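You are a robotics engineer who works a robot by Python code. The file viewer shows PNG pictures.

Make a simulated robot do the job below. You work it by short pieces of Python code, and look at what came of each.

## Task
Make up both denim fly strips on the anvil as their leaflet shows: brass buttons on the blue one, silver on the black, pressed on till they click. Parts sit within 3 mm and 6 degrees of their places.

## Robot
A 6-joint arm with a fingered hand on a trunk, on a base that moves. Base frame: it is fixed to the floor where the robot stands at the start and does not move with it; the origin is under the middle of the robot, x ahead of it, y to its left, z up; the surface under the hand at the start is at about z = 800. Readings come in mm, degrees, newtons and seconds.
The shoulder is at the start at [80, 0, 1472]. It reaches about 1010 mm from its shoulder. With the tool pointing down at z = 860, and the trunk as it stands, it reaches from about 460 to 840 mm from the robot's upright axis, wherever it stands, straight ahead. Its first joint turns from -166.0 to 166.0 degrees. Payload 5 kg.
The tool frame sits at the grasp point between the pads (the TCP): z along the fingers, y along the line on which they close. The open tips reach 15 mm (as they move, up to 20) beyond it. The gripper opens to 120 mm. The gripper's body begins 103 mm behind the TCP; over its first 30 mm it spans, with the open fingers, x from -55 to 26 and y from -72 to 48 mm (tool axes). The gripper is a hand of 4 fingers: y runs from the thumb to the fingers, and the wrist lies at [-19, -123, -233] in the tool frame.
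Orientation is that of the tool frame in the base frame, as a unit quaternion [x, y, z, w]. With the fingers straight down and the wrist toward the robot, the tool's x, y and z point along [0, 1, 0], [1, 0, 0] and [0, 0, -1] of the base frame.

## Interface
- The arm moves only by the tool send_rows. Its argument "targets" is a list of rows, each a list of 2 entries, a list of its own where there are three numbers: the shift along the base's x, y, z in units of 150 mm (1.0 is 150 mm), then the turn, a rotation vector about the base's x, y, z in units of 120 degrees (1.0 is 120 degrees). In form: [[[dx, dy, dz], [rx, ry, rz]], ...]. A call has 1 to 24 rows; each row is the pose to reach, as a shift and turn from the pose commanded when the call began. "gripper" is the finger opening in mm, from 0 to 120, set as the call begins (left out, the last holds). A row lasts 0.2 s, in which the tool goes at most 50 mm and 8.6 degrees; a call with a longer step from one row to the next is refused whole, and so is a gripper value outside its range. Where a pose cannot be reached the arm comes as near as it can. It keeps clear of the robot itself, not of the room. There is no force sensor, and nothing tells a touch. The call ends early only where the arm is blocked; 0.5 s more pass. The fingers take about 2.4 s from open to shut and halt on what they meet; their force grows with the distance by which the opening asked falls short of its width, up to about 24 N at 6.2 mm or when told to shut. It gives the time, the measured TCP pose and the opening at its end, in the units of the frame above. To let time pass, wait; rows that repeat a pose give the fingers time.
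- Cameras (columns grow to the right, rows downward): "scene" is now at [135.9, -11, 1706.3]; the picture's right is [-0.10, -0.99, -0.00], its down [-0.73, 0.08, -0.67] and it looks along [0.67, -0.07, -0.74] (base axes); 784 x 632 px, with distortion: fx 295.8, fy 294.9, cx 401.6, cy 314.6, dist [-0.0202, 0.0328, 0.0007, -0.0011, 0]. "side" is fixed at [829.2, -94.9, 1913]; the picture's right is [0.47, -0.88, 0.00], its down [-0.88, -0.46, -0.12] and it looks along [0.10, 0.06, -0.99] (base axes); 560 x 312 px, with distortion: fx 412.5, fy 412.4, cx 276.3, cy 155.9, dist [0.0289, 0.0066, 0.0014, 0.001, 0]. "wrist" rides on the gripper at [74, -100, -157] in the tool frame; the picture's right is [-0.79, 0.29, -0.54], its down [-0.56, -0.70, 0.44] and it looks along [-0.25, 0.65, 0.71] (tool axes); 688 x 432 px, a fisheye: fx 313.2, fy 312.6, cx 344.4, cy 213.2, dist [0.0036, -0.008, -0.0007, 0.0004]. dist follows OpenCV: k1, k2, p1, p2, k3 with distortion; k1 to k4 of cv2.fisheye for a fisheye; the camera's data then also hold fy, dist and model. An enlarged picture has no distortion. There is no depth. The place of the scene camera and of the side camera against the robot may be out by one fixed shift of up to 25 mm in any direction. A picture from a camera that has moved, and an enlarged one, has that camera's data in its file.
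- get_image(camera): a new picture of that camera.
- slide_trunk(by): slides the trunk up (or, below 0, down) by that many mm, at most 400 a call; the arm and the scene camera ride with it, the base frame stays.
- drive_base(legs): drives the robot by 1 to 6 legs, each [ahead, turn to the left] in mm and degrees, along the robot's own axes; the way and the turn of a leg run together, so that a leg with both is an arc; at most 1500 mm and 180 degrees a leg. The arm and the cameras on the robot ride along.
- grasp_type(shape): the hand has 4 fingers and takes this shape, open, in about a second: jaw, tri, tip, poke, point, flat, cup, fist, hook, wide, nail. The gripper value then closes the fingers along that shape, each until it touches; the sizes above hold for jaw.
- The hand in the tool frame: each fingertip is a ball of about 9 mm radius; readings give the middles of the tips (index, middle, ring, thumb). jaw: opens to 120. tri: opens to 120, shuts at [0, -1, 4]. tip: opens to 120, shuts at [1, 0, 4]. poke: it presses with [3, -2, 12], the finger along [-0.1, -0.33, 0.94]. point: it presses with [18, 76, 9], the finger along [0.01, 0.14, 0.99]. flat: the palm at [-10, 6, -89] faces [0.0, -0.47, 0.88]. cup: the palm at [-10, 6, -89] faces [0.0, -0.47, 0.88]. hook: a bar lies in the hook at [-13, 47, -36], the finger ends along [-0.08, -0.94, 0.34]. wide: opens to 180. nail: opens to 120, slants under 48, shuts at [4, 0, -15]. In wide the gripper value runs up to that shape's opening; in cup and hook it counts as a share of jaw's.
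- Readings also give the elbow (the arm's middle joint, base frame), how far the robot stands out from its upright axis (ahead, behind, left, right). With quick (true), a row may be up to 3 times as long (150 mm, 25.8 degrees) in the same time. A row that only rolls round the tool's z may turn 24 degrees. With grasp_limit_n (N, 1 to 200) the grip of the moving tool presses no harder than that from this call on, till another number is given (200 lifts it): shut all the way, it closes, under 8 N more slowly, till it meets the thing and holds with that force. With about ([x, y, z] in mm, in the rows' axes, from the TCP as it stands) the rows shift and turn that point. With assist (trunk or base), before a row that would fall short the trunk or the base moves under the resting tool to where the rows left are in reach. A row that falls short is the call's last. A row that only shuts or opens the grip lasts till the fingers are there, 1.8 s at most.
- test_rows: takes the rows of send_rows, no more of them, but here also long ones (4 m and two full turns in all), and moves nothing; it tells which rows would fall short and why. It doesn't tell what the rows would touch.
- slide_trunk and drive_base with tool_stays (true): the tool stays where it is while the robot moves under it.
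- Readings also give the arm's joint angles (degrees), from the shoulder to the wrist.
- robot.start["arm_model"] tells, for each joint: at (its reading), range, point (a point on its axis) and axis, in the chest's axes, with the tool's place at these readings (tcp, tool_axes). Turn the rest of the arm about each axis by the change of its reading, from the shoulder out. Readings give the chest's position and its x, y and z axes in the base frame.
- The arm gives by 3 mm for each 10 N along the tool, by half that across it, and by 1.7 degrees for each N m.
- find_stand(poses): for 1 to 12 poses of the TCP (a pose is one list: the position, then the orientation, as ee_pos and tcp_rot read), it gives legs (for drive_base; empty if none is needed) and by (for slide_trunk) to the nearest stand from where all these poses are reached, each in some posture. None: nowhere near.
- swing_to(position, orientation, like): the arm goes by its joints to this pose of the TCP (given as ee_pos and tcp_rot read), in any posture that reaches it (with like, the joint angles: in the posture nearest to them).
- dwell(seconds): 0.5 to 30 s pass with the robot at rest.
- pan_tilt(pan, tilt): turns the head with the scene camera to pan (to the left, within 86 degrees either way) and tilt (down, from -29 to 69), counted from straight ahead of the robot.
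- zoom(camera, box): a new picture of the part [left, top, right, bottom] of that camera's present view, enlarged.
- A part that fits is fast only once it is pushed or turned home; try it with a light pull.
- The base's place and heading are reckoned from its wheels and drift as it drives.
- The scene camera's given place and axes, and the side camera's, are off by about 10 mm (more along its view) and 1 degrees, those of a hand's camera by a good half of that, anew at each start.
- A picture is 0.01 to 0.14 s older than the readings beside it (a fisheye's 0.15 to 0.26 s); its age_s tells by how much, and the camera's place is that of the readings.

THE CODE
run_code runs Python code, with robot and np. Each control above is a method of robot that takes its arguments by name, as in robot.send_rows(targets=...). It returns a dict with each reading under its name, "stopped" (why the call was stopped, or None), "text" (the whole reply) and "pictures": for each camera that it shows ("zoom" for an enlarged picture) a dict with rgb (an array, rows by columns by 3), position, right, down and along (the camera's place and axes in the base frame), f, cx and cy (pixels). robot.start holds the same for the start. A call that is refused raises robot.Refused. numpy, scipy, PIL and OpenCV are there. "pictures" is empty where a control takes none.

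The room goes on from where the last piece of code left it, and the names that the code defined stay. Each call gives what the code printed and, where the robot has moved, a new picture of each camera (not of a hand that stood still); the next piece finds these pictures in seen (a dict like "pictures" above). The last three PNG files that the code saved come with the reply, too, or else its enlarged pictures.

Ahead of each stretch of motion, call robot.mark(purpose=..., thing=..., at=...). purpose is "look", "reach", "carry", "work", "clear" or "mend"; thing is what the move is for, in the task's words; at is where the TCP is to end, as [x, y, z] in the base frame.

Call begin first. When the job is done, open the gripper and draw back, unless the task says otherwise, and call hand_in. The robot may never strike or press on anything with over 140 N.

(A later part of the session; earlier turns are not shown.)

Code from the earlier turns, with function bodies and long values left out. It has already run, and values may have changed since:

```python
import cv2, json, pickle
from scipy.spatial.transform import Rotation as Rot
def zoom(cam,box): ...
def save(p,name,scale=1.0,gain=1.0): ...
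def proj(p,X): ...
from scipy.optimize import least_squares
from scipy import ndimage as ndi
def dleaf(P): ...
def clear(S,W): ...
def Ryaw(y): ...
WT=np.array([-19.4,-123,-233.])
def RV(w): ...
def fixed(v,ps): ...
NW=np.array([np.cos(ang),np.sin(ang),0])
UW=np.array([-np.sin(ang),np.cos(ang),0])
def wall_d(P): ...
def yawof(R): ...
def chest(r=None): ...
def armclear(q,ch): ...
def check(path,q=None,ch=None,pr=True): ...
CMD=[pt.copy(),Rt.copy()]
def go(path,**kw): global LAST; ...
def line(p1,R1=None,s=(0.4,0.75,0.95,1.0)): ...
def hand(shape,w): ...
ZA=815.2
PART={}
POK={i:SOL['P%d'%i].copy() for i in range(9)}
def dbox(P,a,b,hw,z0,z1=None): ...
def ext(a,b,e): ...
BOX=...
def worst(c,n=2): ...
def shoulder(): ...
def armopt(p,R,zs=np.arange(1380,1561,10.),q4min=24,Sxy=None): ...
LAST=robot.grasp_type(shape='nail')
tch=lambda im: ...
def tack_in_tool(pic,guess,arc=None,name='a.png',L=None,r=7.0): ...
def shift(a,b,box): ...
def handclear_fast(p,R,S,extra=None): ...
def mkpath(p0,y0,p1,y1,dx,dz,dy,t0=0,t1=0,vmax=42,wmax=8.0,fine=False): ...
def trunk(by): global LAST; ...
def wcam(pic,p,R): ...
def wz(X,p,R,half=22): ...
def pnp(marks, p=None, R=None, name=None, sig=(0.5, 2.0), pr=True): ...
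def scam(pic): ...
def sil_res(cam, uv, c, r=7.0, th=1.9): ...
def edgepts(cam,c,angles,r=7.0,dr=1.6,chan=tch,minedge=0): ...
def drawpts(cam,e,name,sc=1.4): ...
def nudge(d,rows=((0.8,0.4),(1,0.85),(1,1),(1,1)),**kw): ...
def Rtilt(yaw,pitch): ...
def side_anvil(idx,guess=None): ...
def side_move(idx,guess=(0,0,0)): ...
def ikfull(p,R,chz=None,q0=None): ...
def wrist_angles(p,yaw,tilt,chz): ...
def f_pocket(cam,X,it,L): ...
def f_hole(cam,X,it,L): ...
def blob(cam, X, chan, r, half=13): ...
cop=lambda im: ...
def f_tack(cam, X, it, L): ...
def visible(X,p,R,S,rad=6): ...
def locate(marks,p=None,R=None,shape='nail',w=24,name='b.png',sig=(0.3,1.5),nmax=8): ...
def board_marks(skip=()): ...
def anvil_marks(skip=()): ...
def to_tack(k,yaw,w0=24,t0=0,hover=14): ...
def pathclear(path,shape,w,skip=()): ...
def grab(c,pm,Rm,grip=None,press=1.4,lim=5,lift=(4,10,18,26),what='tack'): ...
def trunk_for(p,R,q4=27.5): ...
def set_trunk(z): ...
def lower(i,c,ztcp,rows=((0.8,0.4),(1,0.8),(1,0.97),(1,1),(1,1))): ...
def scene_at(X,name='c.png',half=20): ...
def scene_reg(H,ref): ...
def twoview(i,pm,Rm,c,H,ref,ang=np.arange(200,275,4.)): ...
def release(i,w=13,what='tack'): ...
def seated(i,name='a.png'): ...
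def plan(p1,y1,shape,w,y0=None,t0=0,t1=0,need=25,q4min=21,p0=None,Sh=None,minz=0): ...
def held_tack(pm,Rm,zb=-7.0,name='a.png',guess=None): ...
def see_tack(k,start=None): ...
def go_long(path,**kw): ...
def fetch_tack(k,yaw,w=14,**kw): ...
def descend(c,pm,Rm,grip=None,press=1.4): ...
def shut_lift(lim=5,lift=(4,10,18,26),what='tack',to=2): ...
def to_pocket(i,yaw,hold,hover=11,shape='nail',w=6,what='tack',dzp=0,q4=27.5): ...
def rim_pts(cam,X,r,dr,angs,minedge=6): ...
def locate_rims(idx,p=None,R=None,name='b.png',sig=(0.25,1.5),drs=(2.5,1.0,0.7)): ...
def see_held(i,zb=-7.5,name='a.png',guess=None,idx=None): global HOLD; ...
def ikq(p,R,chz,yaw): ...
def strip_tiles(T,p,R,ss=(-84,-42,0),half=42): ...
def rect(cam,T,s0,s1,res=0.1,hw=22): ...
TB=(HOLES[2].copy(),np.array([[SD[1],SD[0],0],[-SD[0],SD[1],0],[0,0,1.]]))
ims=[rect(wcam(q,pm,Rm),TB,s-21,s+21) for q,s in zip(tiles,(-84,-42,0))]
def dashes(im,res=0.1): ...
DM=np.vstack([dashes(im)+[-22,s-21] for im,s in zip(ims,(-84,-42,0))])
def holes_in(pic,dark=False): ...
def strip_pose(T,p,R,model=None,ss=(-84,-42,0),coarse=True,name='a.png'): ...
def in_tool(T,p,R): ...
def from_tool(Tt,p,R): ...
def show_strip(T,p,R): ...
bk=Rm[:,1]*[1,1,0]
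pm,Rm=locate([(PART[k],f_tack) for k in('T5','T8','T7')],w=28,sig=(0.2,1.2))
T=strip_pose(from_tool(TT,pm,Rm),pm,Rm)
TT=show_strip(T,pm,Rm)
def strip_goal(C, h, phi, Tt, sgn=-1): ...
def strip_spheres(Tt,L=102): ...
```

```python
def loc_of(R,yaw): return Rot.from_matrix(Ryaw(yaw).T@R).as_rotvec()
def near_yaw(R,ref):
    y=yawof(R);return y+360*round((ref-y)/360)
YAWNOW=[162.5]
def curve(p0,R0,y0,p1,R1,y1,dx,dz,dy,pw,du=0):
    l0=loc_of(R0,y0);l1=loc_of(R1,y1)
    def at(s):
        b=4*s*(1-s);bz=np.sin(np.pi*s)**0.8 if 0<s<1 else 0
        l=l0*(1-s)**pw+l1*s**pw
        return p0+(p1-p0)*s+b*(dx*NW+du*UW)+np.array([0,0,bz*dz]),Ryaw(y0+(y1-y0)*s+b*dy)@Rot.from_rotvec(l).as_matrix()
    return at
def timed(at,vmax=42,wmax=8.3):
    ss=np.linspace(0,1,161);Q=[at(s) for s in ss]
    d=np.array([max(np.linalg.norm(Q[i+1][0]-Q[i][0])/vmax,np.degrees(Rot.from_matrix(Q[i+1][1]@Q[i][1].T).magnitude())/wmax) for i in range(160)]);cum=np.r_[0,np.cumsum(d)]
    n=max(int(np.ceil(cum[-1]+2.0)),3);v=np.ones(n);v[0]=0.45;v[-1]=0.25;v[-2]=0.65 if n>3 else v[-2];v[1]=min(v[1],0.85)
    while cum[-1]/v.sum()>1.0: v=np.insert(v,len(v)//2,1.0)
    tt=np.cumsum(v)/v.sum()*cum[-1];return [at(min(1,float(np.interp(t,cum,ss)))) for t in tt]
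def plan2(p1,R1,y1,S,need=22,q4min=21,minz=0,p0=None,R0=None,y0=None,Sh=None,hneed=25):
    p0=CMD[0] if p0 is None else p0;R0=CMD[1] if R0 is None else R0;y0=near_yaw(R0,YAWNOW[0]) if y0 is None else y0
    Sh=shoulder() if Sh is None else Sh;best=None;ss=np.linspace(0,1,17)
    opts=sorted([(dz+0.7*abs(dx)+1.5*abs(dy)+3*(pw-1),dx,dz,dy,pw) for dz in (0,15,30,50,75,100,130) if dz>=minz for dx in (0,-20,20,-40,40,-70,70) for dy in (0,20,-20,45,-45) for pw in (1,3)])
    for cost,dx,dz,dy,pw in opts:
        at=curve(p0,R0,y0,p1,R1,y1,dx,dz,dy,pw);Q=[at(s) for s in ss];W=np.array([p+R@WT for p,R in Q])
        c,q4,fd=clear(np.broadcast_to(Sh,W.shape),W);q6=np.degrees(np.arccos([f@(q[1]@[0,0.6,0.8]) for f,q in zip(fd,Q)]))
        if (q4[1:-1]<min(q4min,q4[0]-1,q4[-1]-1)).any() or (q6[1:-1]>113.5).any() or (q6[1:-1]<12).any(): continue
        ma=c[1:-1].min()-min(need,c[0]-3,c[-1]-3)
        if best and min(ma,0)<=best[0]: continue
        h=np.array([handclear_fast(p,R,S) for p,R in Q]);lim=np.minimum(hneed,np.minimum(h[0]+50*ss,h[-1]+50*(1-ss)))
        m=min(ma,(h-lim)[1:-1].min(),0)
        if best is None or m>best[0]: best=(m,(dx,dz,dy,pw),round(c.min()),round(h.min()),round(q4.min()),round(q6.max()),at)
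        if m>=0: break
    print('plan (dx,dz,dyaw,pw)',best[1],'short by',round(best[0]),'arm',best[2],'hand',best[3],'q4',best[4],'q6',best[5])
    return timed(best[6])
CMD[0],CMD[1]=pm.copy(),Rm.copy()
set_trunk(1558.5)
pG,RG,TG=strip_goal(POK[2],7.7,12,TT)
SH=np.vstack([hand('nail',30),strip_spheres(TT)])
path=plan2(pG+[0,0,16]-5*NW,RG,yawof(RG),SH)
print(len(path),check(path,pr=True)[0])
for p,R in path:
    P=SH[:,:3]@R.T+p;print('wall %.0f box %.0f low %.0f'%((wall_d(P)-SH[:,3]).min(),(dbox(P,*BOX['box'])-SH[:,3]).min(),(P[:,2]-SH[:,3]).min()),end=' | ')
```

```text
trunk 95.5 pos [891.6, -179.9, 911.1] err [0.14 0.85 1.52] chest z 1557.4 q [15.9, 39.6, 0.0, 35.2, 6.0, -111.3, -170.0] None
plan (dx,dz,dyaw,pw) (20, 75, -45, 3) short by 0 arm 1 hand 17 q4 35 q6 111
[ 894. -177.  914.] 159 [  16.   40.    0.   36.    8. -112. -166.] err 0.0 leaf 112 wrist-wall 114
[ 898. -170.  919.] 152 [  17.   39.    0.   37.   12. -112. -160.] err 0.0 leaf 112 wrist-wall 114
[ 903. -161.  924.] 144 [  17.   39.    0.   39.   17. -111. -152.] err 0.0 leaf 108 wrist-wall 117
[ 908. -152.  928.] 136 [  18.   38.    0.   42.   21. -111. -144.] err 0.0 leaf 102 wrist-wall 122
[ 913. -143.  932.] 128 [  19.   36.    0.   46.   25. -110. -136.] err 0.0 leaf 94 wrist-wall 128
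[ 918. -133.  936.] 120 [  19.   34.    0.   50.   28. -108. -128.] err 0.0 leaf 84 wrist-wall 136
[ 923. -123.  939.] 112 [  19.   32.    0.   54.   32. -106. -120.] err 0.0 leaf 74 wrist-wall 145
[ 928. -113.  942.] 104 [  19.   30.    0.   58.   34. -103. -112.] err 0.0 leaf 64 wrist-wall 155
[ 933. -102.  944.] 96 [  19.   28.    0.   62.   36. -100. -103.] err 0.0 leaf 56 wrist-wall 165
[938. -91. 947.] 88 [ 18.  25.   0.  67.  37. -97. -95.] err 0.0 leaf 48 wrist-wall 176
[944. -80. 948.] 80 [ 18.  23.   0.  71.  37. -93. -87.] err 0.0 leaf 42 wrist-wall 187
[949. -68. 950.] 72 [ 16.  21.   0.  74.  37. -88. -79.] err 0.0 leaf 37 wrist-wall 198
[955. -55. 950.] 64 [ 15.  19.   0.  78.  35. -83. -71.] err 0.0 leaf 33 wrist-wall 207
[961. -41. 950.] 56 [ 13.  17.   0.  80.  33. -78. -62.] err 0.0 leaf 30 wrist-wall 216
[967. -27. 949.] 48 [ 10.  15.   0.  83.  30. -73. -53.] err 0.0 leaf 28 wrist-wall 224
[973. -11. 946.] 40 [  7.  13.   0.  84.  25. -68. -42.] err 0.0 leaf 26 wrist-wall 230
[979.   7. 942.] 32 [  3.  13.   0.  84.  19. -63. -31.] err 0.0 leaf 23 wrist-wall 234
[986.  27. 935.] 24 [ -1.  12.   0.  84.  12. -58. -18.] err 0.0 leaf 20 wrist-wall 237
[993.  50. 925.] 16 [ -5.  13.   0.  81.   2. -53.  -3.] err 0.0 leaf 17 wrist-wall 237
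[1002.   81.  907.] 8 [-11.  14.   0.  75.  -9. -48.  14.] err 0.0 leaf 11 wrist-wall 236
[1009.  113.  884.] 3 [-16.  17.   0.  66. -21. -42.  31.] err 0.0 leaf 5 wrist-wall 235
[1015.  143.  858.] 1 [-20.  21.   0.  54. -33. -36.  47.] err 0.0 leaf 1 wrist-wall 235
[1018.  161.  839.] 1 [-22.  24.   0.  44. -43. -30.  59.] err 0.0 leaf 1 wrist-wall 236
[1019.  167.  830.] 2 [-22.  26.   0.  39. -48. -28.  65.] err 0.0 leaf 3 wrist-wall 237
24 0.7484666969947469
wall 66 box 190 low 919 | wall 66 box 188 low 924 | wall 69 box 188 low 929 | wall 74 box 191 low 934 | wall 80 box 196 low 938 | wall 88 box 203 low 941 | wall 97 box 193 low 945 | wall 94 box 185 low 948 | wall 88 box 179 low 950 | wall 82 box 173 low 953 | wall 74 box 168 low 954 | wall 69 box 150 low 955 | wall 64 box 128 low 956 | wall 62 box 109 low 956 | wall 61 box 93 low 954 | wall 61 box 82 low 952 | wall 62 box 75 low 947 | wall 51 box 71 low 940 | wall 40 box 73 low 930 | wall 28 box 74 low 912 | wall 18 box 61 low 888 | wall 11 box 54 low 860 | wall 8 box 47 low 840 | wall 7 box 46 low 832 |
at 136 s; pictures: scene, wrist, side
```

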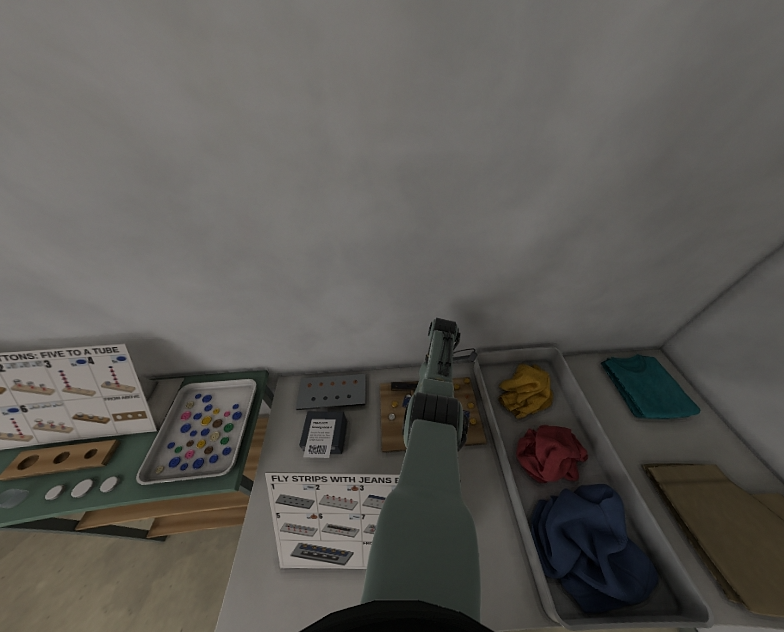

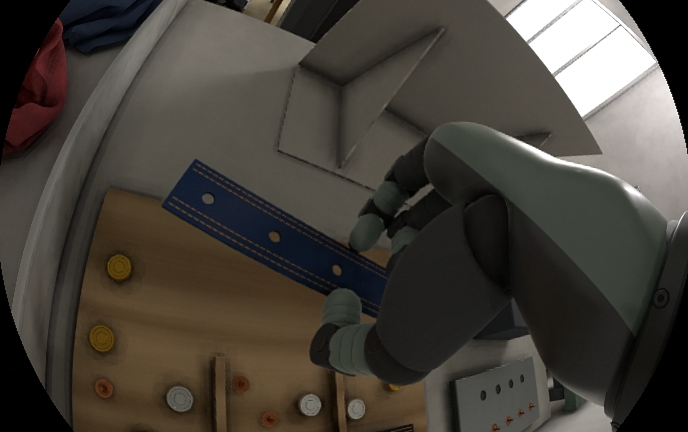

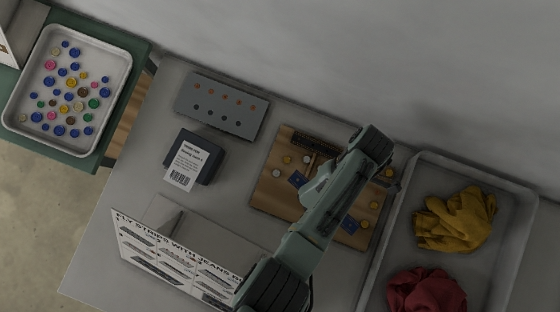

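```python
Sh=np.array([*shoulder()[:2],1558.5]);S30=hand('nail',30)
for phi,d,h in [(0,14,30),(0,14,22),(0,14,16),(0,12,14),(4,9,14),(8,5,14),(10,2,13),(11,0,13),(11,0,11),(11,0,7.5),(10,0,7.3),(10,1,7.3)]:
    p,R,T_=strip_goal(POK[2]-d*NW,h,phi,TT);P=S30[:,:3]@R.T+p;a=clear(Sh,p+R@WT)
    print('phi',phi,'back',d,'h',h,'wall %.1f low %.1f'%((wall_d(P)-S30[:,3]).min(),(P[:,2]-S30[:,3]).min()-ZA),'arm %.0f q4 %.0f'%(a[0],a[1]))
p1,R1,T_=strip_goal(POK[2]-14*NW,20,0,TT)
path=plan2(p1,R1,yawof(R1),SH,need=24)
print(len(path),check(path,pr=True)[0])
for p,R in path:
    P=SH[:,:3]@R.T+p;print('wall %.0f box %.0f low %.0f'%((wall_d(P)-SH[:,3]).min(),(dbox(P,*BOX['box'])-SH[:,3]).min(),(P[:,2]-SH[:,3]).min()),end=' | ')
```

```text
phi 0 back 14 h 30 wall 7.2 low 28.1 arm 34 q4 41
phi 0 back 14 h 22 wall 7.2 low 20.1 arm 36 q4 37
phi 0 back 14 h 16 wall 7.2 low 14.1 arm 38 q4 34
phi 0 back 12 h 14 wall 5.2 low 12.1 arm 42 q4 32
phi 4 back 9 h 14 wall 4.9 low 10.4 arm 30 q4 33
phi 8 back 5 h 14 wall 3.9 low 8.7 arm 20 q4 33
phi 10 back 2 h 13 wall 2.4 low 6.8 arm 18 q4 31
phi 11 back 0 h 13 wall 1.2 low 6.3 arm 18 q4 30
phi 11 back 0 h 11 wall 1.2 low 4.3 arm 20 q4 29
phi 11 back 0 h 7.5 wall 1.2 low 0.8 arm 23 q4 26
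phi 10 back 0 h 7.3 wall 0.4 low 1.1 arm 26 q4 26
phi 10 back 1 h 7.3 wall 1.4 low 1.1 arm 24 q4 26
plan (dx,dz,dyaw,pw) (20, 75, 20, 3) short by -3 arm 21 hand 17 q4 35 q6 112
[ 899. -168.  920.] 159 [  15.   40.    0.   36.    9. -112. -166.] err 0.0 leaf 116 wrist-wall 107
[ 912. -142.  932.] 153 [  14.   41.    0.   36.   14. -112. -157.] err 0.0 leaf 126 wrist-wall 96
[ 925. -115.  941.] 145 [  13.   42.    0.   36.   19. -110. -148.] err 0.0 leaf 132 wrist-wall 88
[936. -91. 946.] 137 [  12.   42.    0.   37.   24. -108. -139.] err 0.0 leaf 133 wrist-wall 85
[946. -69. 948.] 129 [  11.   41.    0.   39.   28. -105. -131.] err 0.0 leaf 129 wrist-wall 85
[954. -48. 949.] 121 [  11.   40.    0.   41.   31. -102. -122.] err 0.0 leaf 121 wrist-wall 89
[961. -29. 947.] 113 [  10.   38.    0.   45.   34.  -98. -114.] err 0.0 leaf 110 wrist-wall 94
[968. -11. 944.] 105 [   9.   36.    0.   48.   36.  -94. -106.] err 0.0 leaf 98 wrist-wall 102
[973.   6. 940.] 97 [  8.  34.   0.  51.  37. -90. -98.] err 0.0 leaf 85 wrist-wall 111
[978.  22. 934.] 89 [  7.  32.   0.  54.  37. -85. -90.] err 0.0 leaf 73 wrist-wall 122
[983.  38. 928.] 81 [  5.  29.   0.  57.  37. -80. -83.] err 0.0 leaf 62 wrist-wall 133
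[987.  53. 921.] 73 [  3.  27.   0.  59.  36. -74. -74.] err 0.0 leaf 52 wrist-wall 144
[991.  67. 913.] 65 [  1.  26.   0.  61.  34. -68. -66.] err 0.0 leaf 44 wrist-wall 155
[994.  81. 904.] 57 [ -1.  24.   0.  62.  30. -62. -57.] err 0.0 leaf 37 wrist-wall 166
[997.  94. 895.] 49 [ -3.  23.   0.  62.  26. -57. -46.] err 0.0 leaf 31 wrist-wall 175
[999. 107. 885.] 41 [ -6.  22.   0.  61.  20. -51. -35.] err 0.0 leaf 26 wrist-wall 184
[1001.  120.  875.] 33 [ -9.  22.   0.  60.  13. -46. -22.] err 0.0 leaf 23 wrist-wall 191
[1003.  132.  864.] 25 [-12.  22.   0.  57.   4. -43.  -7.] err 0.0 leaf 21 wrist-wall 197
[1005.  144.  852.] 17 [-15.  24.   0.  53.  -6. -40.   9.] err 0.0 leaf 21 wrist-wall 201
[1007.  155.  840.] 9 [-18.  26.   0.  47. -17. -38.  27.] err 0.0 leaf 25 wrist-wall 202
[1008.  162.  831.] 4 [-20.  29.   0.  40. -24. -37.  40.] err 0.0 leaf 31 wrist-wall 202
[1008.  165.  826.] 2 [-21.  30.   0.  37. -28. -36.  45.] err 0.0 leaf 35 wrist-wall 202
22 20.50473829850705
wall 59 box 183 low 926 | wall 48 box 169 low 938 | wall 41 box 161 low 947 | wall 37 box 161 low 952 | wall 38 box 160 low 954 | wall 41 box 144 low 954 | wall 47 box 132 low 953 | wall 43 box 123 low 950 | wall 35 box 116 low 946 | wall 29 box 94 low 940 | wall 21 box 70 low 934 | wall 17 box 52 low 926 | wall 14 box 43 low 918 | wall 14 box 35 low 910 | wall 15 box 27 low 900 | wall 19 box 25 low 891 | wall 24 box 32 low 880 | wall 20 box 45 low 870 | wall 14 box 56 low 858 | wall 10 box 53 low 846 | wall 8 box 50 low 837 | wall 7 box 49 low 832 |
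at 136 s; pictures: none, as the robot has not moved
```

```python
def report(path,S):
    a=check(path,pr=False)[0];W=[];B=[]
    for p,R in path:
        P=S[:,:3]@R.T+p;W.append((wall_d(P)-S[:,3]).min());B.append(min((dbox(P,*BOX['box'])-S[:,3]).min(),(dbox(P,*BOX['tub'])-S[:,3]).min(),(dleaf(P)-S[:,3]).min()))
    return len(path),round(a,1),np.round(W).astype(int).tolist(),round(min(B))
for dx,dz,dy in [(20,75,0),(15,75,0),(15,85,10),(20,85,-10),(25,75,-20)]:
    print((dx,dz,dy),report(timed(curve(CMD[0],CMD[1],near_yaw(CMD[1],162),p1,R1,yawof(R1),dx,dz,dy,1)),SH))
path=timed(curve(CMD[0],CMD[1],near_yaw(CMD[1],162),p1,R1,yawof(R1),20,75,0,1));rp=report(path,SH)
if rp[1]>18 and min(rp[2][:-4])>=12 and rp[3]>20:
    if len(path)<24: path.append(path[-1])
    go_long(path);YAWNOW[0]=yawof(R1)
    pm,Rm=locate_rims([0,1,2,5,6,7,8],drs=(3.5,1.2,0.7),sig=(0.3,2))
    T=strip_pose(from_tool(TT,pm,Rm),pm,Rm);TT=show_strip(T,pm,Rm)
```

```text
(20, 75, 0) (22, 18.4, [63, 59, 56, 56, 58, 62, 68, 63, 55, 47, 38, 32, 27, 25, 25, 27, 30, 24, 17, 11, 8, 7], 35)
(15, 75, 0) (22, 17.3, [63, 60, 58, 59, 62, 66, 72, 68, 60, 52, 43, 37, 32, 30, 29, 31, 34, 26, 19, 12, 8, 7], 33)
(15, 85, 10) (22, 18.9, [62, 56, 52, 51, 53, 56, 62, 58, 50, 42, 34, 28, 24, 23, 23, 26, 30, 23, 17, 11, 8, 7], 33)
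(20, 85, -10) (22, 18.1, [64, 62, 61, 62, 66, 71, 77, 73, 65, 57, 48, 41, 36, 33, 32, 33, 36, 27, 19, 12, 8, 7], 47)
(25, 75, -20) (22, 17.5, [64, 63, 63, 65, 69, 75, 82, 77, 69, 61, 52, 46, 41, 38, 36, 37, 39, 29, 20, 12, 8, 7], 49)
t 141.1 pos [1007.1  166.4  828. ] err [-0.82  1.15  1.67] rot err [ 0.13 -0.25  0.22] width 29.8 stopped None chest z 1557.7 q [-20.6, 29.7, 0.0, 38.1, -27.2, -36.3, 44.2]
  tips [3.2, 23.9, -15.0] [2.2, -26.3, -17.1]
rims {1: 5, 5: 60, 6: 60} corr [-0.22 -0.01  0.05 -0.56 -2.43 -1.23] sd [0.13 0.08 0.38] med 0.02888142826979312
strip: n [39, 44, 33] med 0.006 change [ 0.46 -0.27 -0.46 -0.05  0.09 -0.37]
  in tool: middle [10.01 -0.58 -8.53] long axis [-1.    0.08 -0.01] skew 4.75 up [ 0.01  0.01 -1.  ] | world [1005.53  173.95  835.29] normal yaw -173.26 slope along 0.58 across 0.02
at 141 s; pictures: scene, wrist, side, b.png, a.png
```

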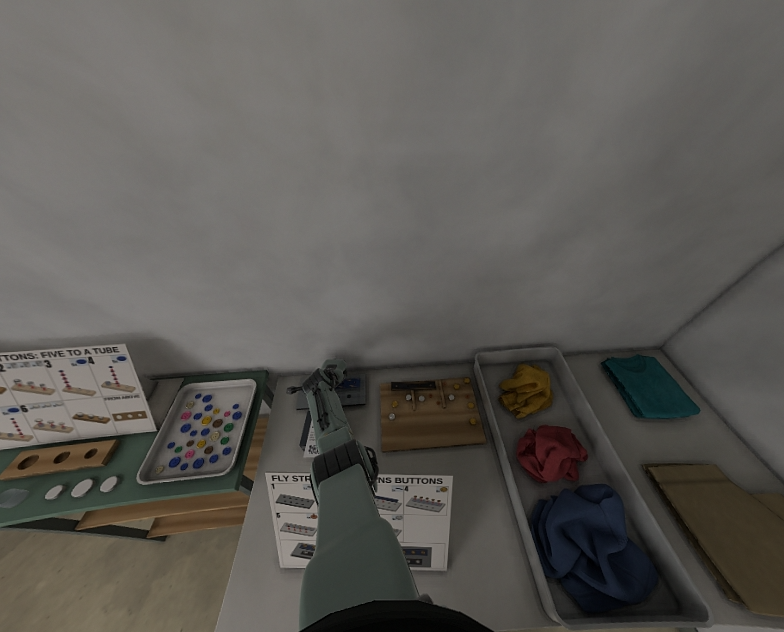

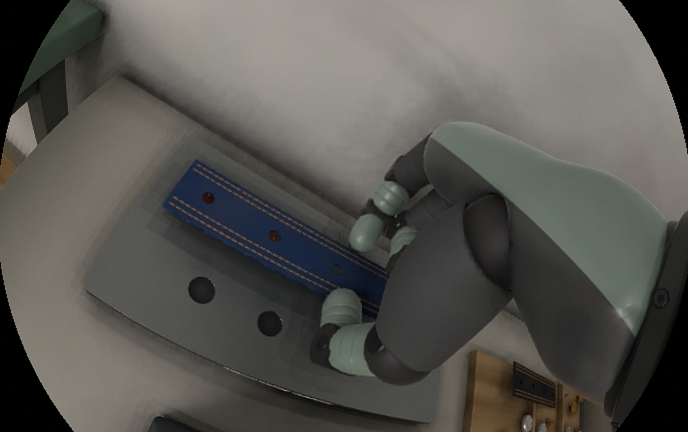

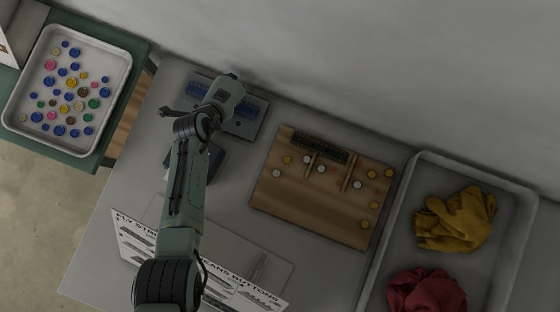

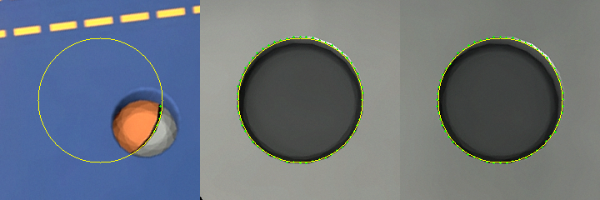

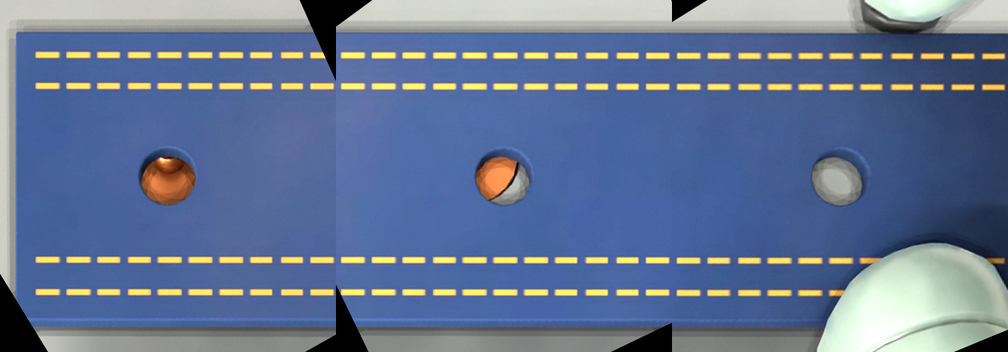

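```python
q=zoom('side',[195,55,265,110]);cam=fixed('side',[q])[0];im=np.clip(q['rgb']*1.8,0,255).astype(np.uint8).copy()
S=hand('nail',30);P=S[:,:3]@Rm.T+pm;j=(wall_d(P)-S[:,3]).argmin();print(S[j],P[j],wall_d(P[j])-S[j,3])
X=P[j]+NW*S[j,3];Xw=X+NW*wall_d(X)
for a,col in((X,(255,0,0)),(Xw,(0,255,0))):
    u=proj(cam,np.array([a-UW*25,a+UW*25])).astype(int);cv2.line(im,tuple(u[0].tolist()),tuple(u[1].tolist()),col,1)
save(im,'a.png',2)
q=zoom('wrist',[340,110,450,230]);save(q,'b.png',1.2,1.6)
```

```text
[  4.   59.6 -45.   10. ] [1065.51  170.02  872.37] 8.920791553545541
at 141 s; pictures: a.png, b.png
```

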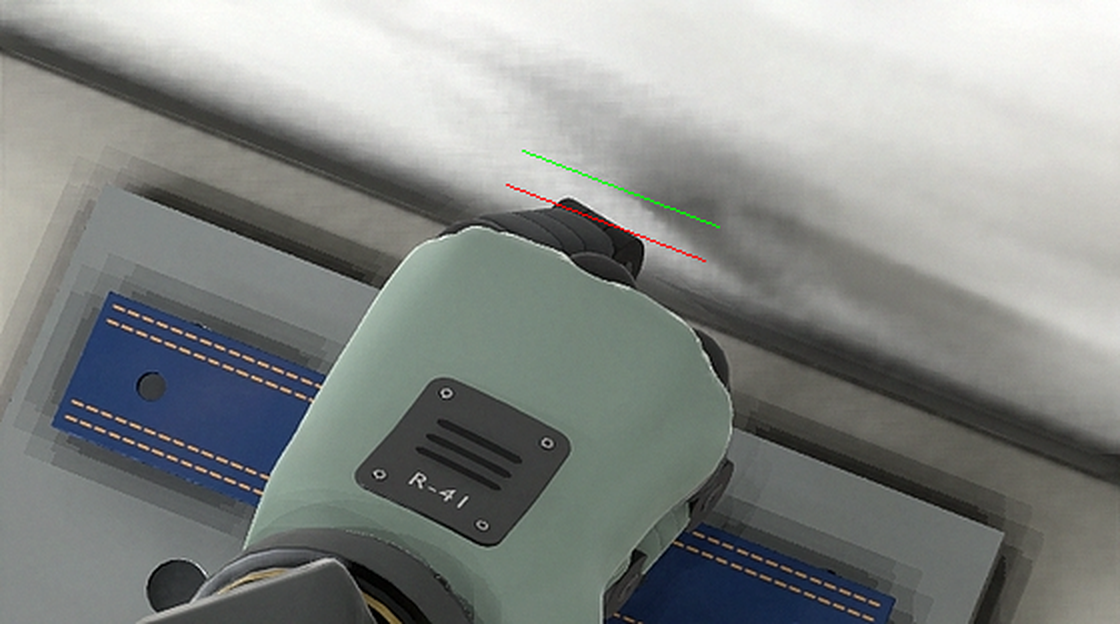

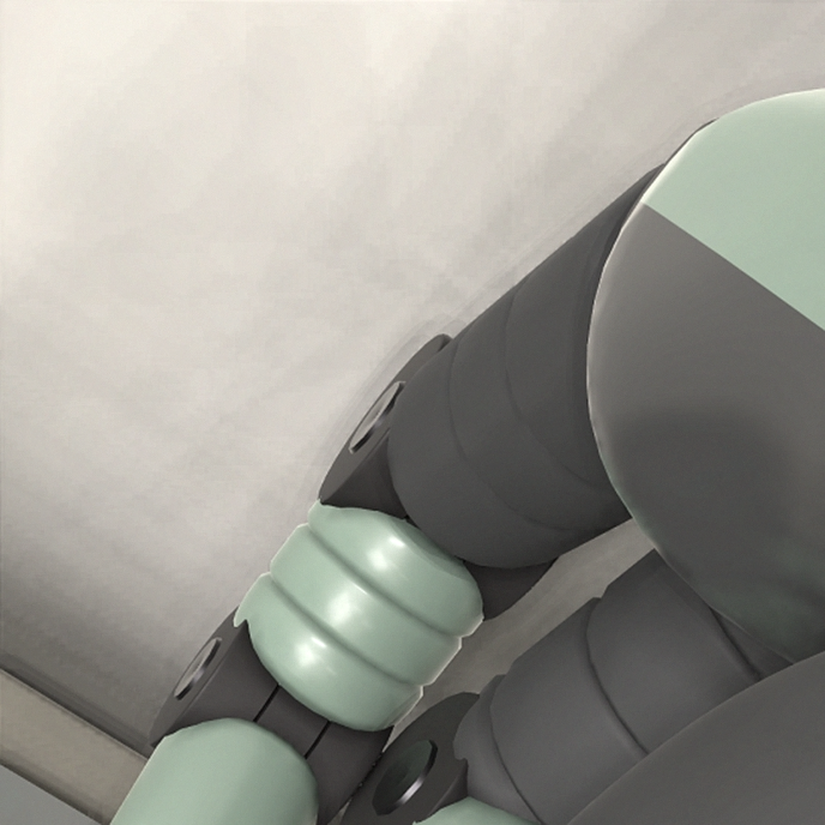

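```python
CMD[0],CMD[1]=pm.copy(),Rm.copy()
def strip_err(T,idx=range(5),ss=(-84,-42,0,42,84)):
    for i,s in zip(idx,ss):
        X=T[0]+T[1]@[0,s,-1];d=X-POK[i];print('  hole',i,'across %.2f along %.2f mid height %.2f'%(d@NW,d@UW,d[2]),end=';')
    print()
PHI=12.5
p2,R2,T_=strip_goal(POK[2]-0.9*NW,13.6,PHI,TT)
path=line(p2,R2,s=(0.3,0.65,0.9,1,1,1));print(report(path,SH))
go(path)
pm,Rm=locate_rims([5,6,7,8],drs=(3.0,1.2,0.7),sig=(0.3,1.5))
T=strip_pose(from_tool(TT,pm,Rm),pm,Rm);TT=show_strip(T,pm,Rm);strip_err(T)
def wallpic(w,name='c.png'):
    q=zoom('side',[180,55,280,125]);cam=fixed('side',[q])[0];im=np.clip(q['rgb']*1.8,0,255).astype(np.uint8).copy()
    S=hand('nail',w);P=S[:,:3]@Rm.T+pm;j=(wall_d(P)-S[:,3]).argmin();print('model wall gap',wall_d(P[j])-S[j,3],'arm',armclear(LAST['joint angles'],chest())[0])
    X=P[j]+NW*S[j,3];Xw=X+NW*wall_d(X)
    u=proj(cam,np.array([Xw-UW*25,Xw+UW*25])).astype(int);cv2.line(im,tuple(u[0].tolist()),tuple(u[1].tolist()),(0,255,0),1);save(im,name,2.4);return cam
cam=wallpic(30)
```

```text
(6, 7.7, [7, 5, 4, 4, 4, 4], 47)
t 142.3 pos [1022.6  168.9  820.9] err [-0.23  1.68  0.51] rot err [-0.05  0.31 -0.36] width 29.8 stopped None chest z 1557.7 q [-21.8, 28.7, 0.0, 32.2, -55.6, -24.1, 72.9]
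  tips [3.2, 23.9, -15.0] [2.2, -26.3, -17.1]
rims {5: 60, 6: 57, 7: 36, 8: 44} corr [-0.19 -0.09  0.22  1.57 -1.41 -0.17] sd [0.07 0.08 0.31] med 0.028850223906877304
strip: n [39, 44, 33] med 0.009 change [ 0.35  0.01 -0.16 -0.04  0.09 -0.06]
  in tool: middle [ 9.92 -0.53 -8.46] long axis [-1.    0.08 -0.02] skew 4.59 up [ 0.02  0.01 -1.  ] | world [1021.4   177.11  829.1 ] normal yaw -173.45 slope along 0.52 across -12.27
  hole 0 across 1.29 along 0.09 mid height 12.13;  hole 1 across 1.03 along 0.05 mid height 12.50;  hole 2 across 0.79 along 0.05 mid height 12.88;  hole 3 across 0.50 along 0.04 mid height 13.26;  hole 4 across 0.20 along 0.06 mid height 13.63;
model wall gap 2.0465892091237947 arm 10.555028777496503
at 142 s; pictures: scene, wrist, side, b.png, a.png, c.png
```

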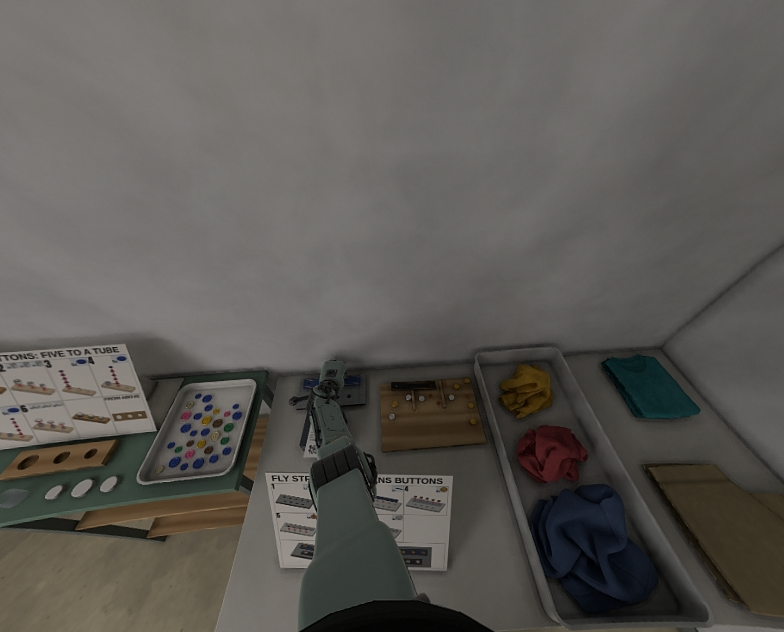

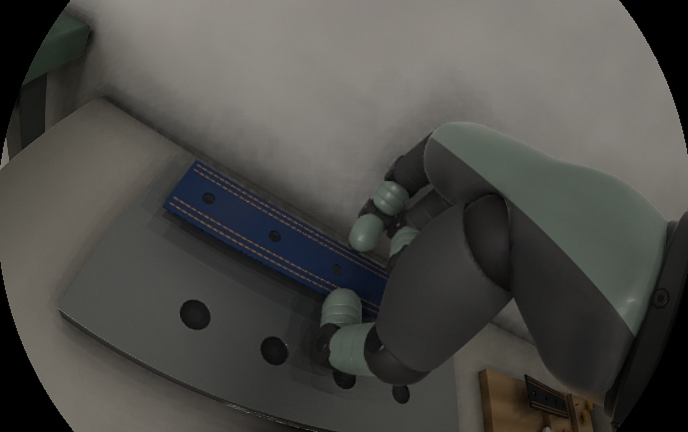

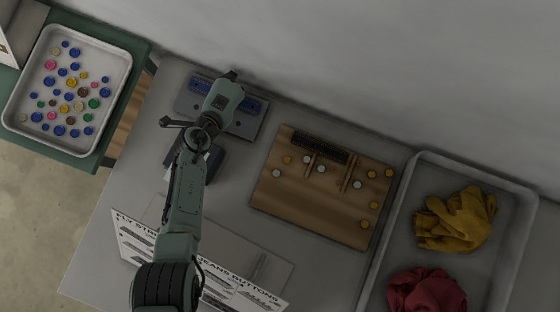

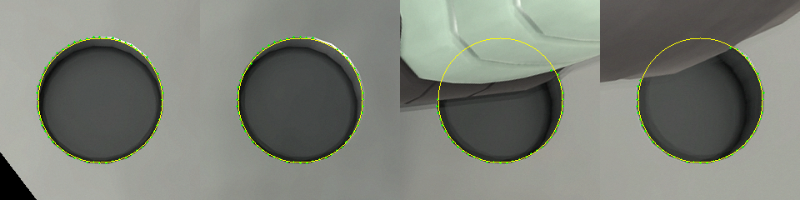

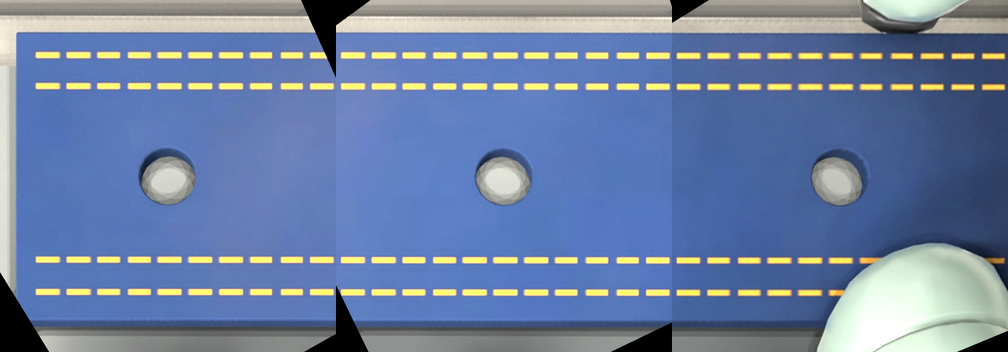

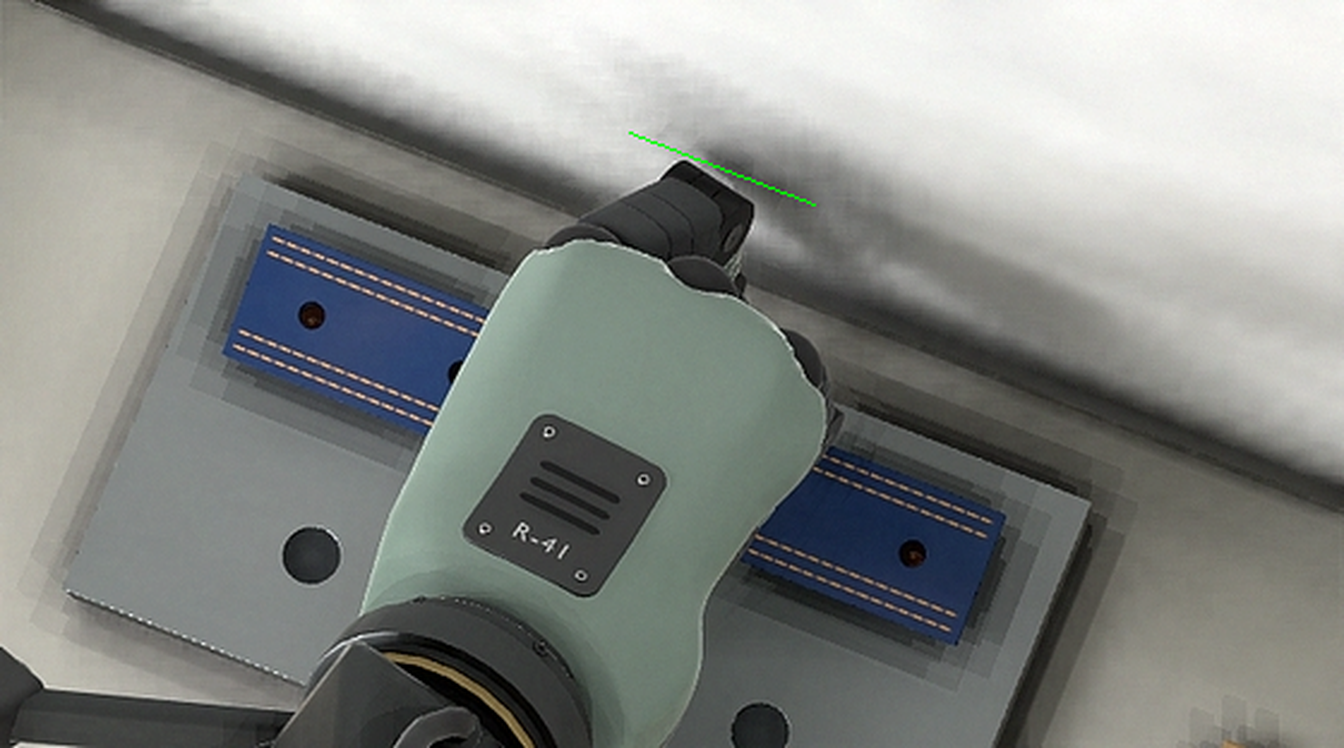

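```python
CMD[0],CMD[1]=pm.copy(),Rm.copy()
pa,Ra,_=strip_goal(POK[2]-0.1*NW,12.6,PHI,TT);pb,Rb,_=strip_goal(POK[2]-0.1*NW,8.1,PHI,TT)
go([(pa,Ra),(pa+(pb-pa)*0.25,Ra),(pa+(pb-pa)*0.65,Ra),(pb,Ra),(pb,Ra),(pb,Ra)])
pm,Rm=locate_rims([5,6,7,8],drs=(3.0,1.2,0.7),sig=(0.3,1.5))
T=strip_pose(from_tool(TT,pm,Rm),pm,Rm);TT=show_strip(T,pm,Rm);strip_err(T)
cam=wallpic(30)
```

```text
t 143.6 pos [1022.3  169.   814.5] err [-1.29  1.55 -0.39] rot err [ 0.24 -0.23  0.03] width 29.8 stopped None chest z 1557.7 q [-21.5, 29.5, 0.0, 29.0, -60.8, -21.9, 78.3]
  tips [3.2, 23.9, -15.0] [2.2, -26.3, -17.1]
rims {5: 60, 6: 50, 7: 25, 8: 36} corr [-0.22 -0.04  0.02  0.86 -2.36 -0.06] sd [0.08 0.09 0.28] med 0.025994547469951
strip: n [39, 44, 33] med 0.006 change [ 0.11 -0.06 -0.05 -0.02 -0.01 -0.01]
  in tool: middle [ 9.93 -0.51 -8.46] long axis [-1.    0.08 -0.02] skew 4.55 up [ 0.02  0.01 -1.  ] | world [1020.28  176.16  822.88] normal yaw -173.09 slope along 0.11 across -12.71
  hole 0 across -0.46 along -0.70 mid height 6.51;  hole 1 across -0.45 along -0.74 mid height 6.59;  hole 2 across -0.43 along -0.75 mid height 6.66;  hole 3 across -0.45 along -0.76 mid height 6.74;  hole 4 across -0.49 along -0.74 mid height 6.81;
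model wall gap 3.6355576602495603 arm 10.660052789837337
at 144 s; pictures: scene, wrist, side, b.png, a.png, c.png
```

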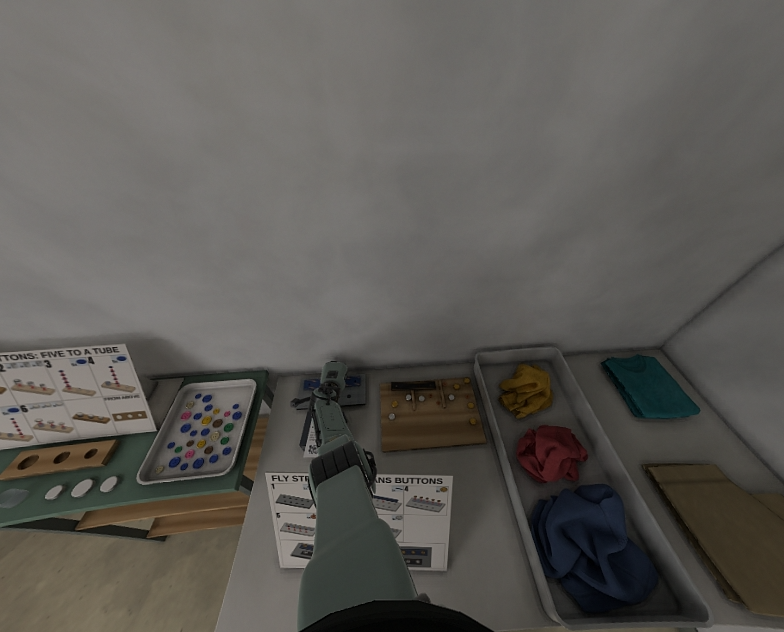

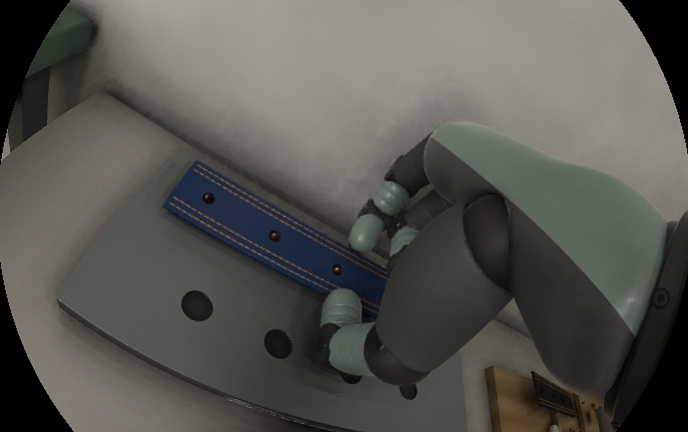

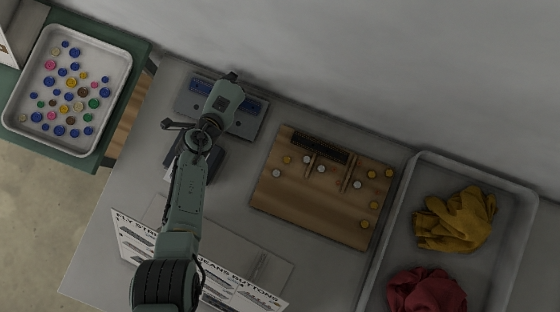

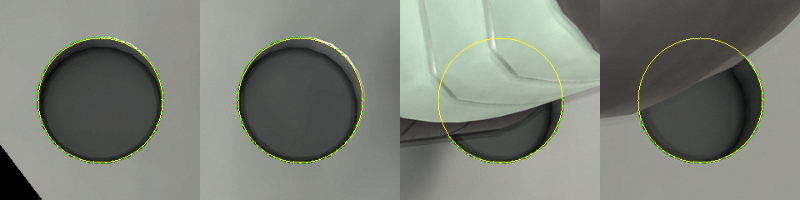

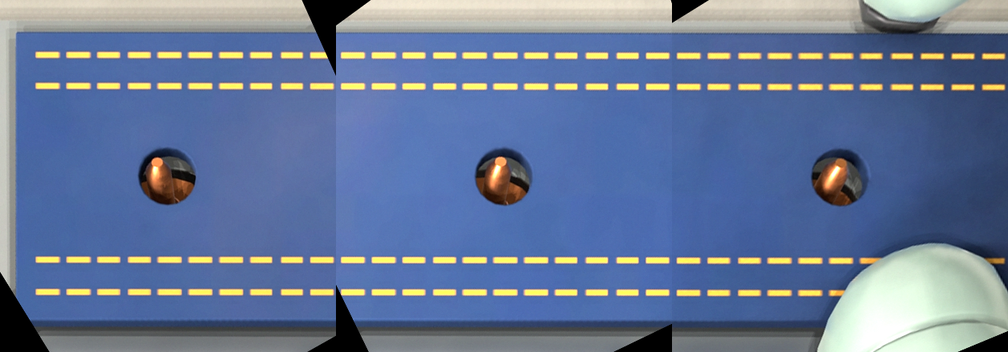

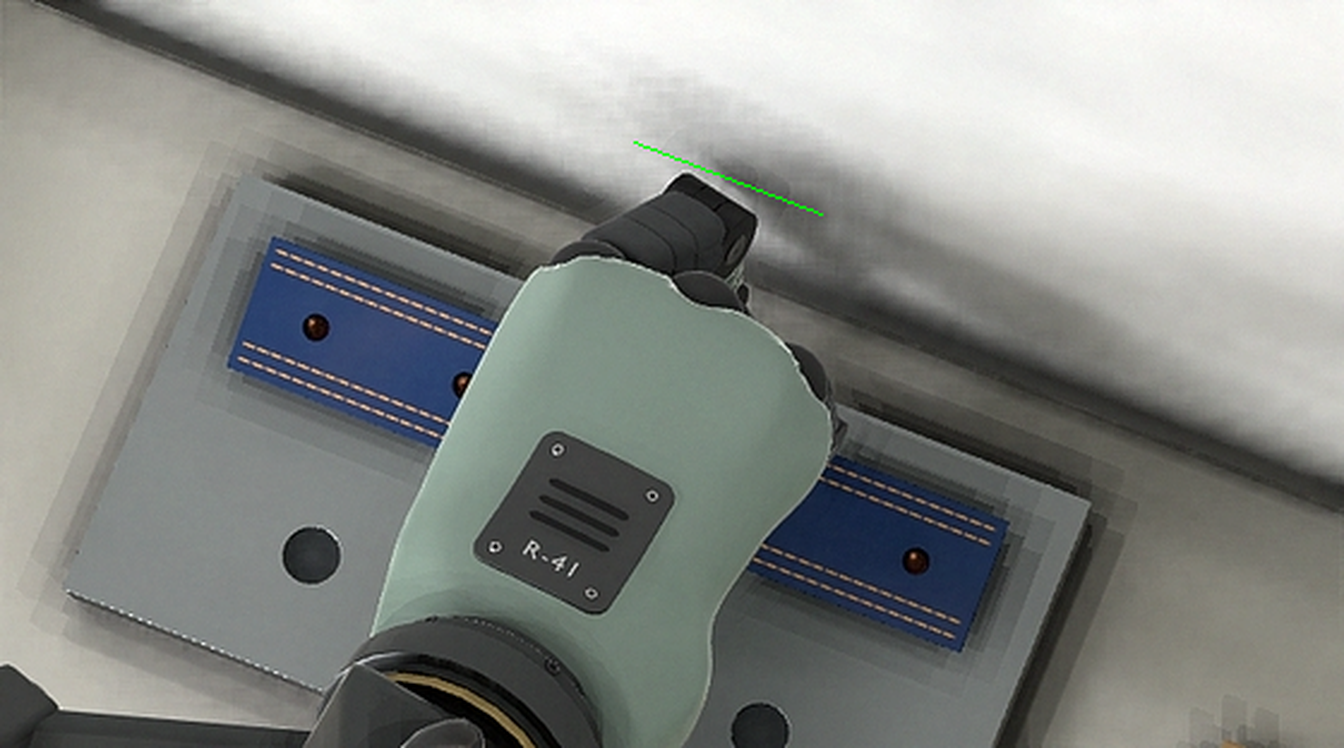

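```python
CMD[0],CMD[1]=pm.copy(),Rm.copy()
nudge(0.55*UW+0.15*NW-[0,0,0.3],rows=((1,1),(1,1),(1,1)))
pm,Rm=locate_rims([5,6,7,8],drs=(3.0,1.2,0.7),sig=(0.3,1.5))
T=strip_pose(from_tool(TT,pm,Rm),pm,Rm,name=None);TT=show_strip(T,pm,Rm);strip_err(T)
CMD[0],CMD[1]=pm.copy(),Rm.copy()
d=T[0]+T[1]@[0,0,-1]-POK[2]
if np.hypot(*d[:2])<0.95:
    robot.mark(purpose='clear',thing='blue fly strip on its tacks',at=(CMD[0]+[0,0,30]).tolist())
    go([(CMD[0],CMD[1])]*2,gripper=35)
    TA=(POK[2]+[0,0,2],np.array([-NW,-UW,[0,0,1.]]).T)
    pm,Rm=locate_rims([5,6,7,8],drs=(3.0,1.2,0.7),sig=(0.3,1.5),name=None)
    cam=wallpic(35);save(zoom('wrist',[150,140,400,330]),'b.png',1.6,2.0)
    T=strip_pose(TA,pm,Rm,coarse=False);show_strip(T,pm,Rm);strip_err(T)
```

```text
t 144.3 pos [1024.4  169.9  814.4] err [1.15 2.7  0.26] rot err [ 0.22  0.04 -0.02] width 29.8 stopped None chest z 1557.7 q [-21.5, 29.9, 0.0, 28.3, -61.6, -21.7, 79.3]
  tips [3.2, 23.9, -15.0] [2.2, -26.3, -17.1]
rims {5: 60, 6: 49, 7: 30, 8: 42} corr [-0.14 -0.06  0.04  0.33 -1.57  0.42] sd [0.07 0.09 0.29] med 0.027888258043756053
strip: n [39, 44, 33] med 0.01 change [-0.03  0.04  0.02  0.02  0.01  0.01]
  in tool: middle [ 9.92 -0.53 -8.47] long axis [-1.    0.08 -0.02] skew 4.57 up [ 0.02  0.01 -1.  ] | world [1021.82  177.83  823.28] normal yaw -173.04 slope along 0.01 across -12.78
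  hole 0 across 1.20 along 0.77 mid height 7.05;  hole 1 across 1.25 along 0.73 mid height 7.06;  hole 2 across 1.30 along 0.72 mid height 7.06;  hole 3 across 1.31 along 0.71 mid height 7.07;  hole 4 across 1.32 along 0.73 mid height 7.07;
at 144 s; pictures: scene, wrist, side, b.png
```

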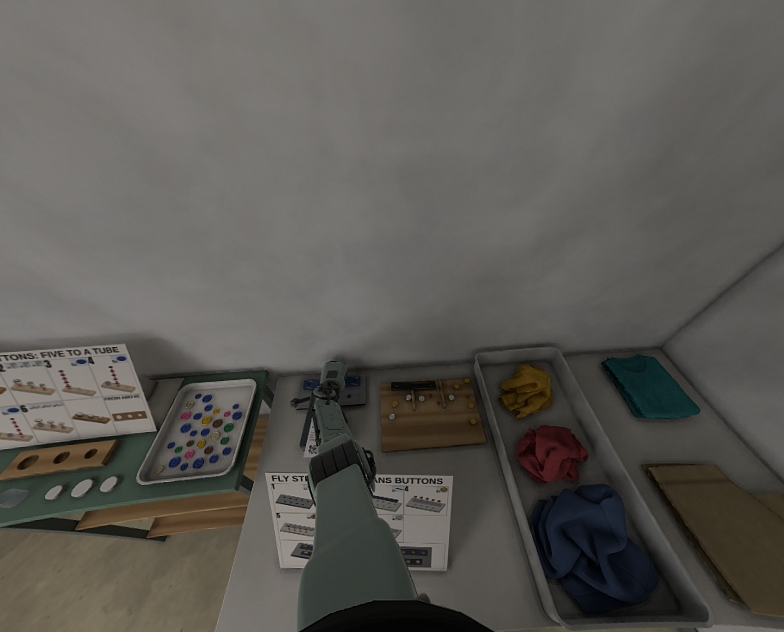

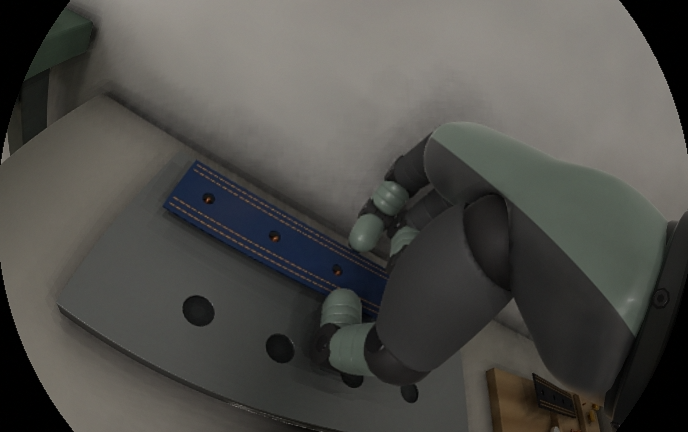

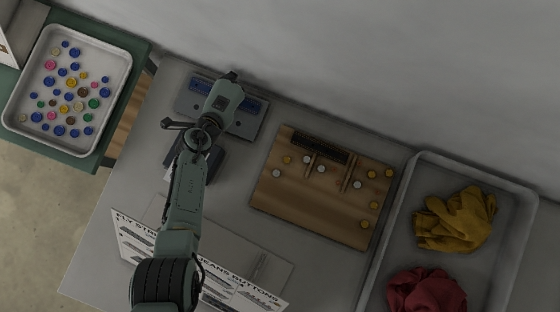

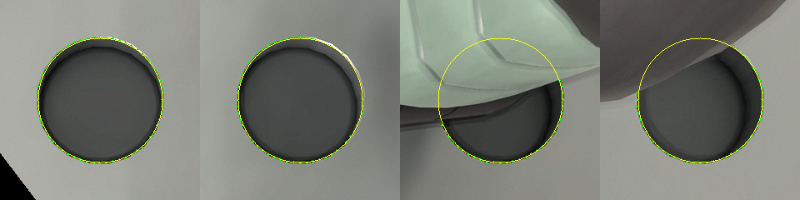

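```python
nudge(-0.42*UW-0.75*NW-[0,0,0.2],rows=((1,1),(1,1),(1,1)))
pm,Rm=locate_rims([5,6,7,8],drs=(3.0,1.2,0.7),sig=(0.3,1.5),name=None)
T=strip_pose(from_tool(TT,pm,Rm),pm,Rm,name=None);TT=show_strip(T,pm,Rm);strip_err(T)
CMD[0],CMD[1]=pm.copy(),Rm.copy()
d=T[0]+T[1]@[0,0,-1]-POK[2]+0.3*NW
if np.hypot(*d[:2])<1.0:
    robot.mark(purpose='clear',thing='blue fly strip on its tacks',at=(CMD[0]+[0,0,30]).tolist())
    go([(CMD[0],CMD[1])]*2,gripper=35)
    TA=(POK[2]+[0,0,2],np.array([-NW,-UW,[0,0,1.]]).T)
    pm,Rm=locate_rims([5,6,7,8],drs=(3.0,1.2,0.7),sig=(0.3,1.5),name=None)
    cam=wallpic(35);save(zoom('wrist',[150,140,400,330]),'b.png',1.6,2.0)
    T=strip_pose(TA,pm,Rm,coarse=False);show_strip(T,pm,Rm);strip_err(T)
```

```text
t 145.2 pos [1023.1  167.5  815.3] err [-0.94 -0.32  0.68] rot err [ 0.14  0.06 -0.04] width 29.8 stopped None chest z 1557.7 q [-21.5, 29.8, 0.0, 28.5, -61.3, -21.7, 79.0]
  tips [3.2, 23.9, -15.0] [2.2, -26.3, -17.1]
rims {5: 60, 6: 53, 7: 23, 8: 34} corr [-0.2  -0.03  0.05 -0.24 -1.12 -1.17] sd [0.08 0.09 0.28] med 0.031377259271104574
strip: n [39, 44, 33] med 0.009 change [-0.   -0.03 -0.04 -0.04  0.   -0.01]
  in tool: middle [ 9.92 -0.49 -8.45] long axis [-1.    0.08 -0.02] skew 4.53 up [ 0.02  0.01 -1.  ] | world [1019.99  175.89  822.58] normal yaw -173.07 slope along 0.05 across -12.71
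  hole 0 across -0.80 along -0.94 mid height 6.29;  hole 1 across -0.78 along -0.97 mid height 6.33;  hole 2 across -0.75 along -0.98 mid height 6.36;  hole 3 across -0.76 along -1.00 mid height 6.39;  hole 4 across -0.78 along -0.98 mid height 6.43;
at 145 s; pictures: scene, wrist, side, 589_zoom.png, 590_zoom.png, 591_zoom.png
```

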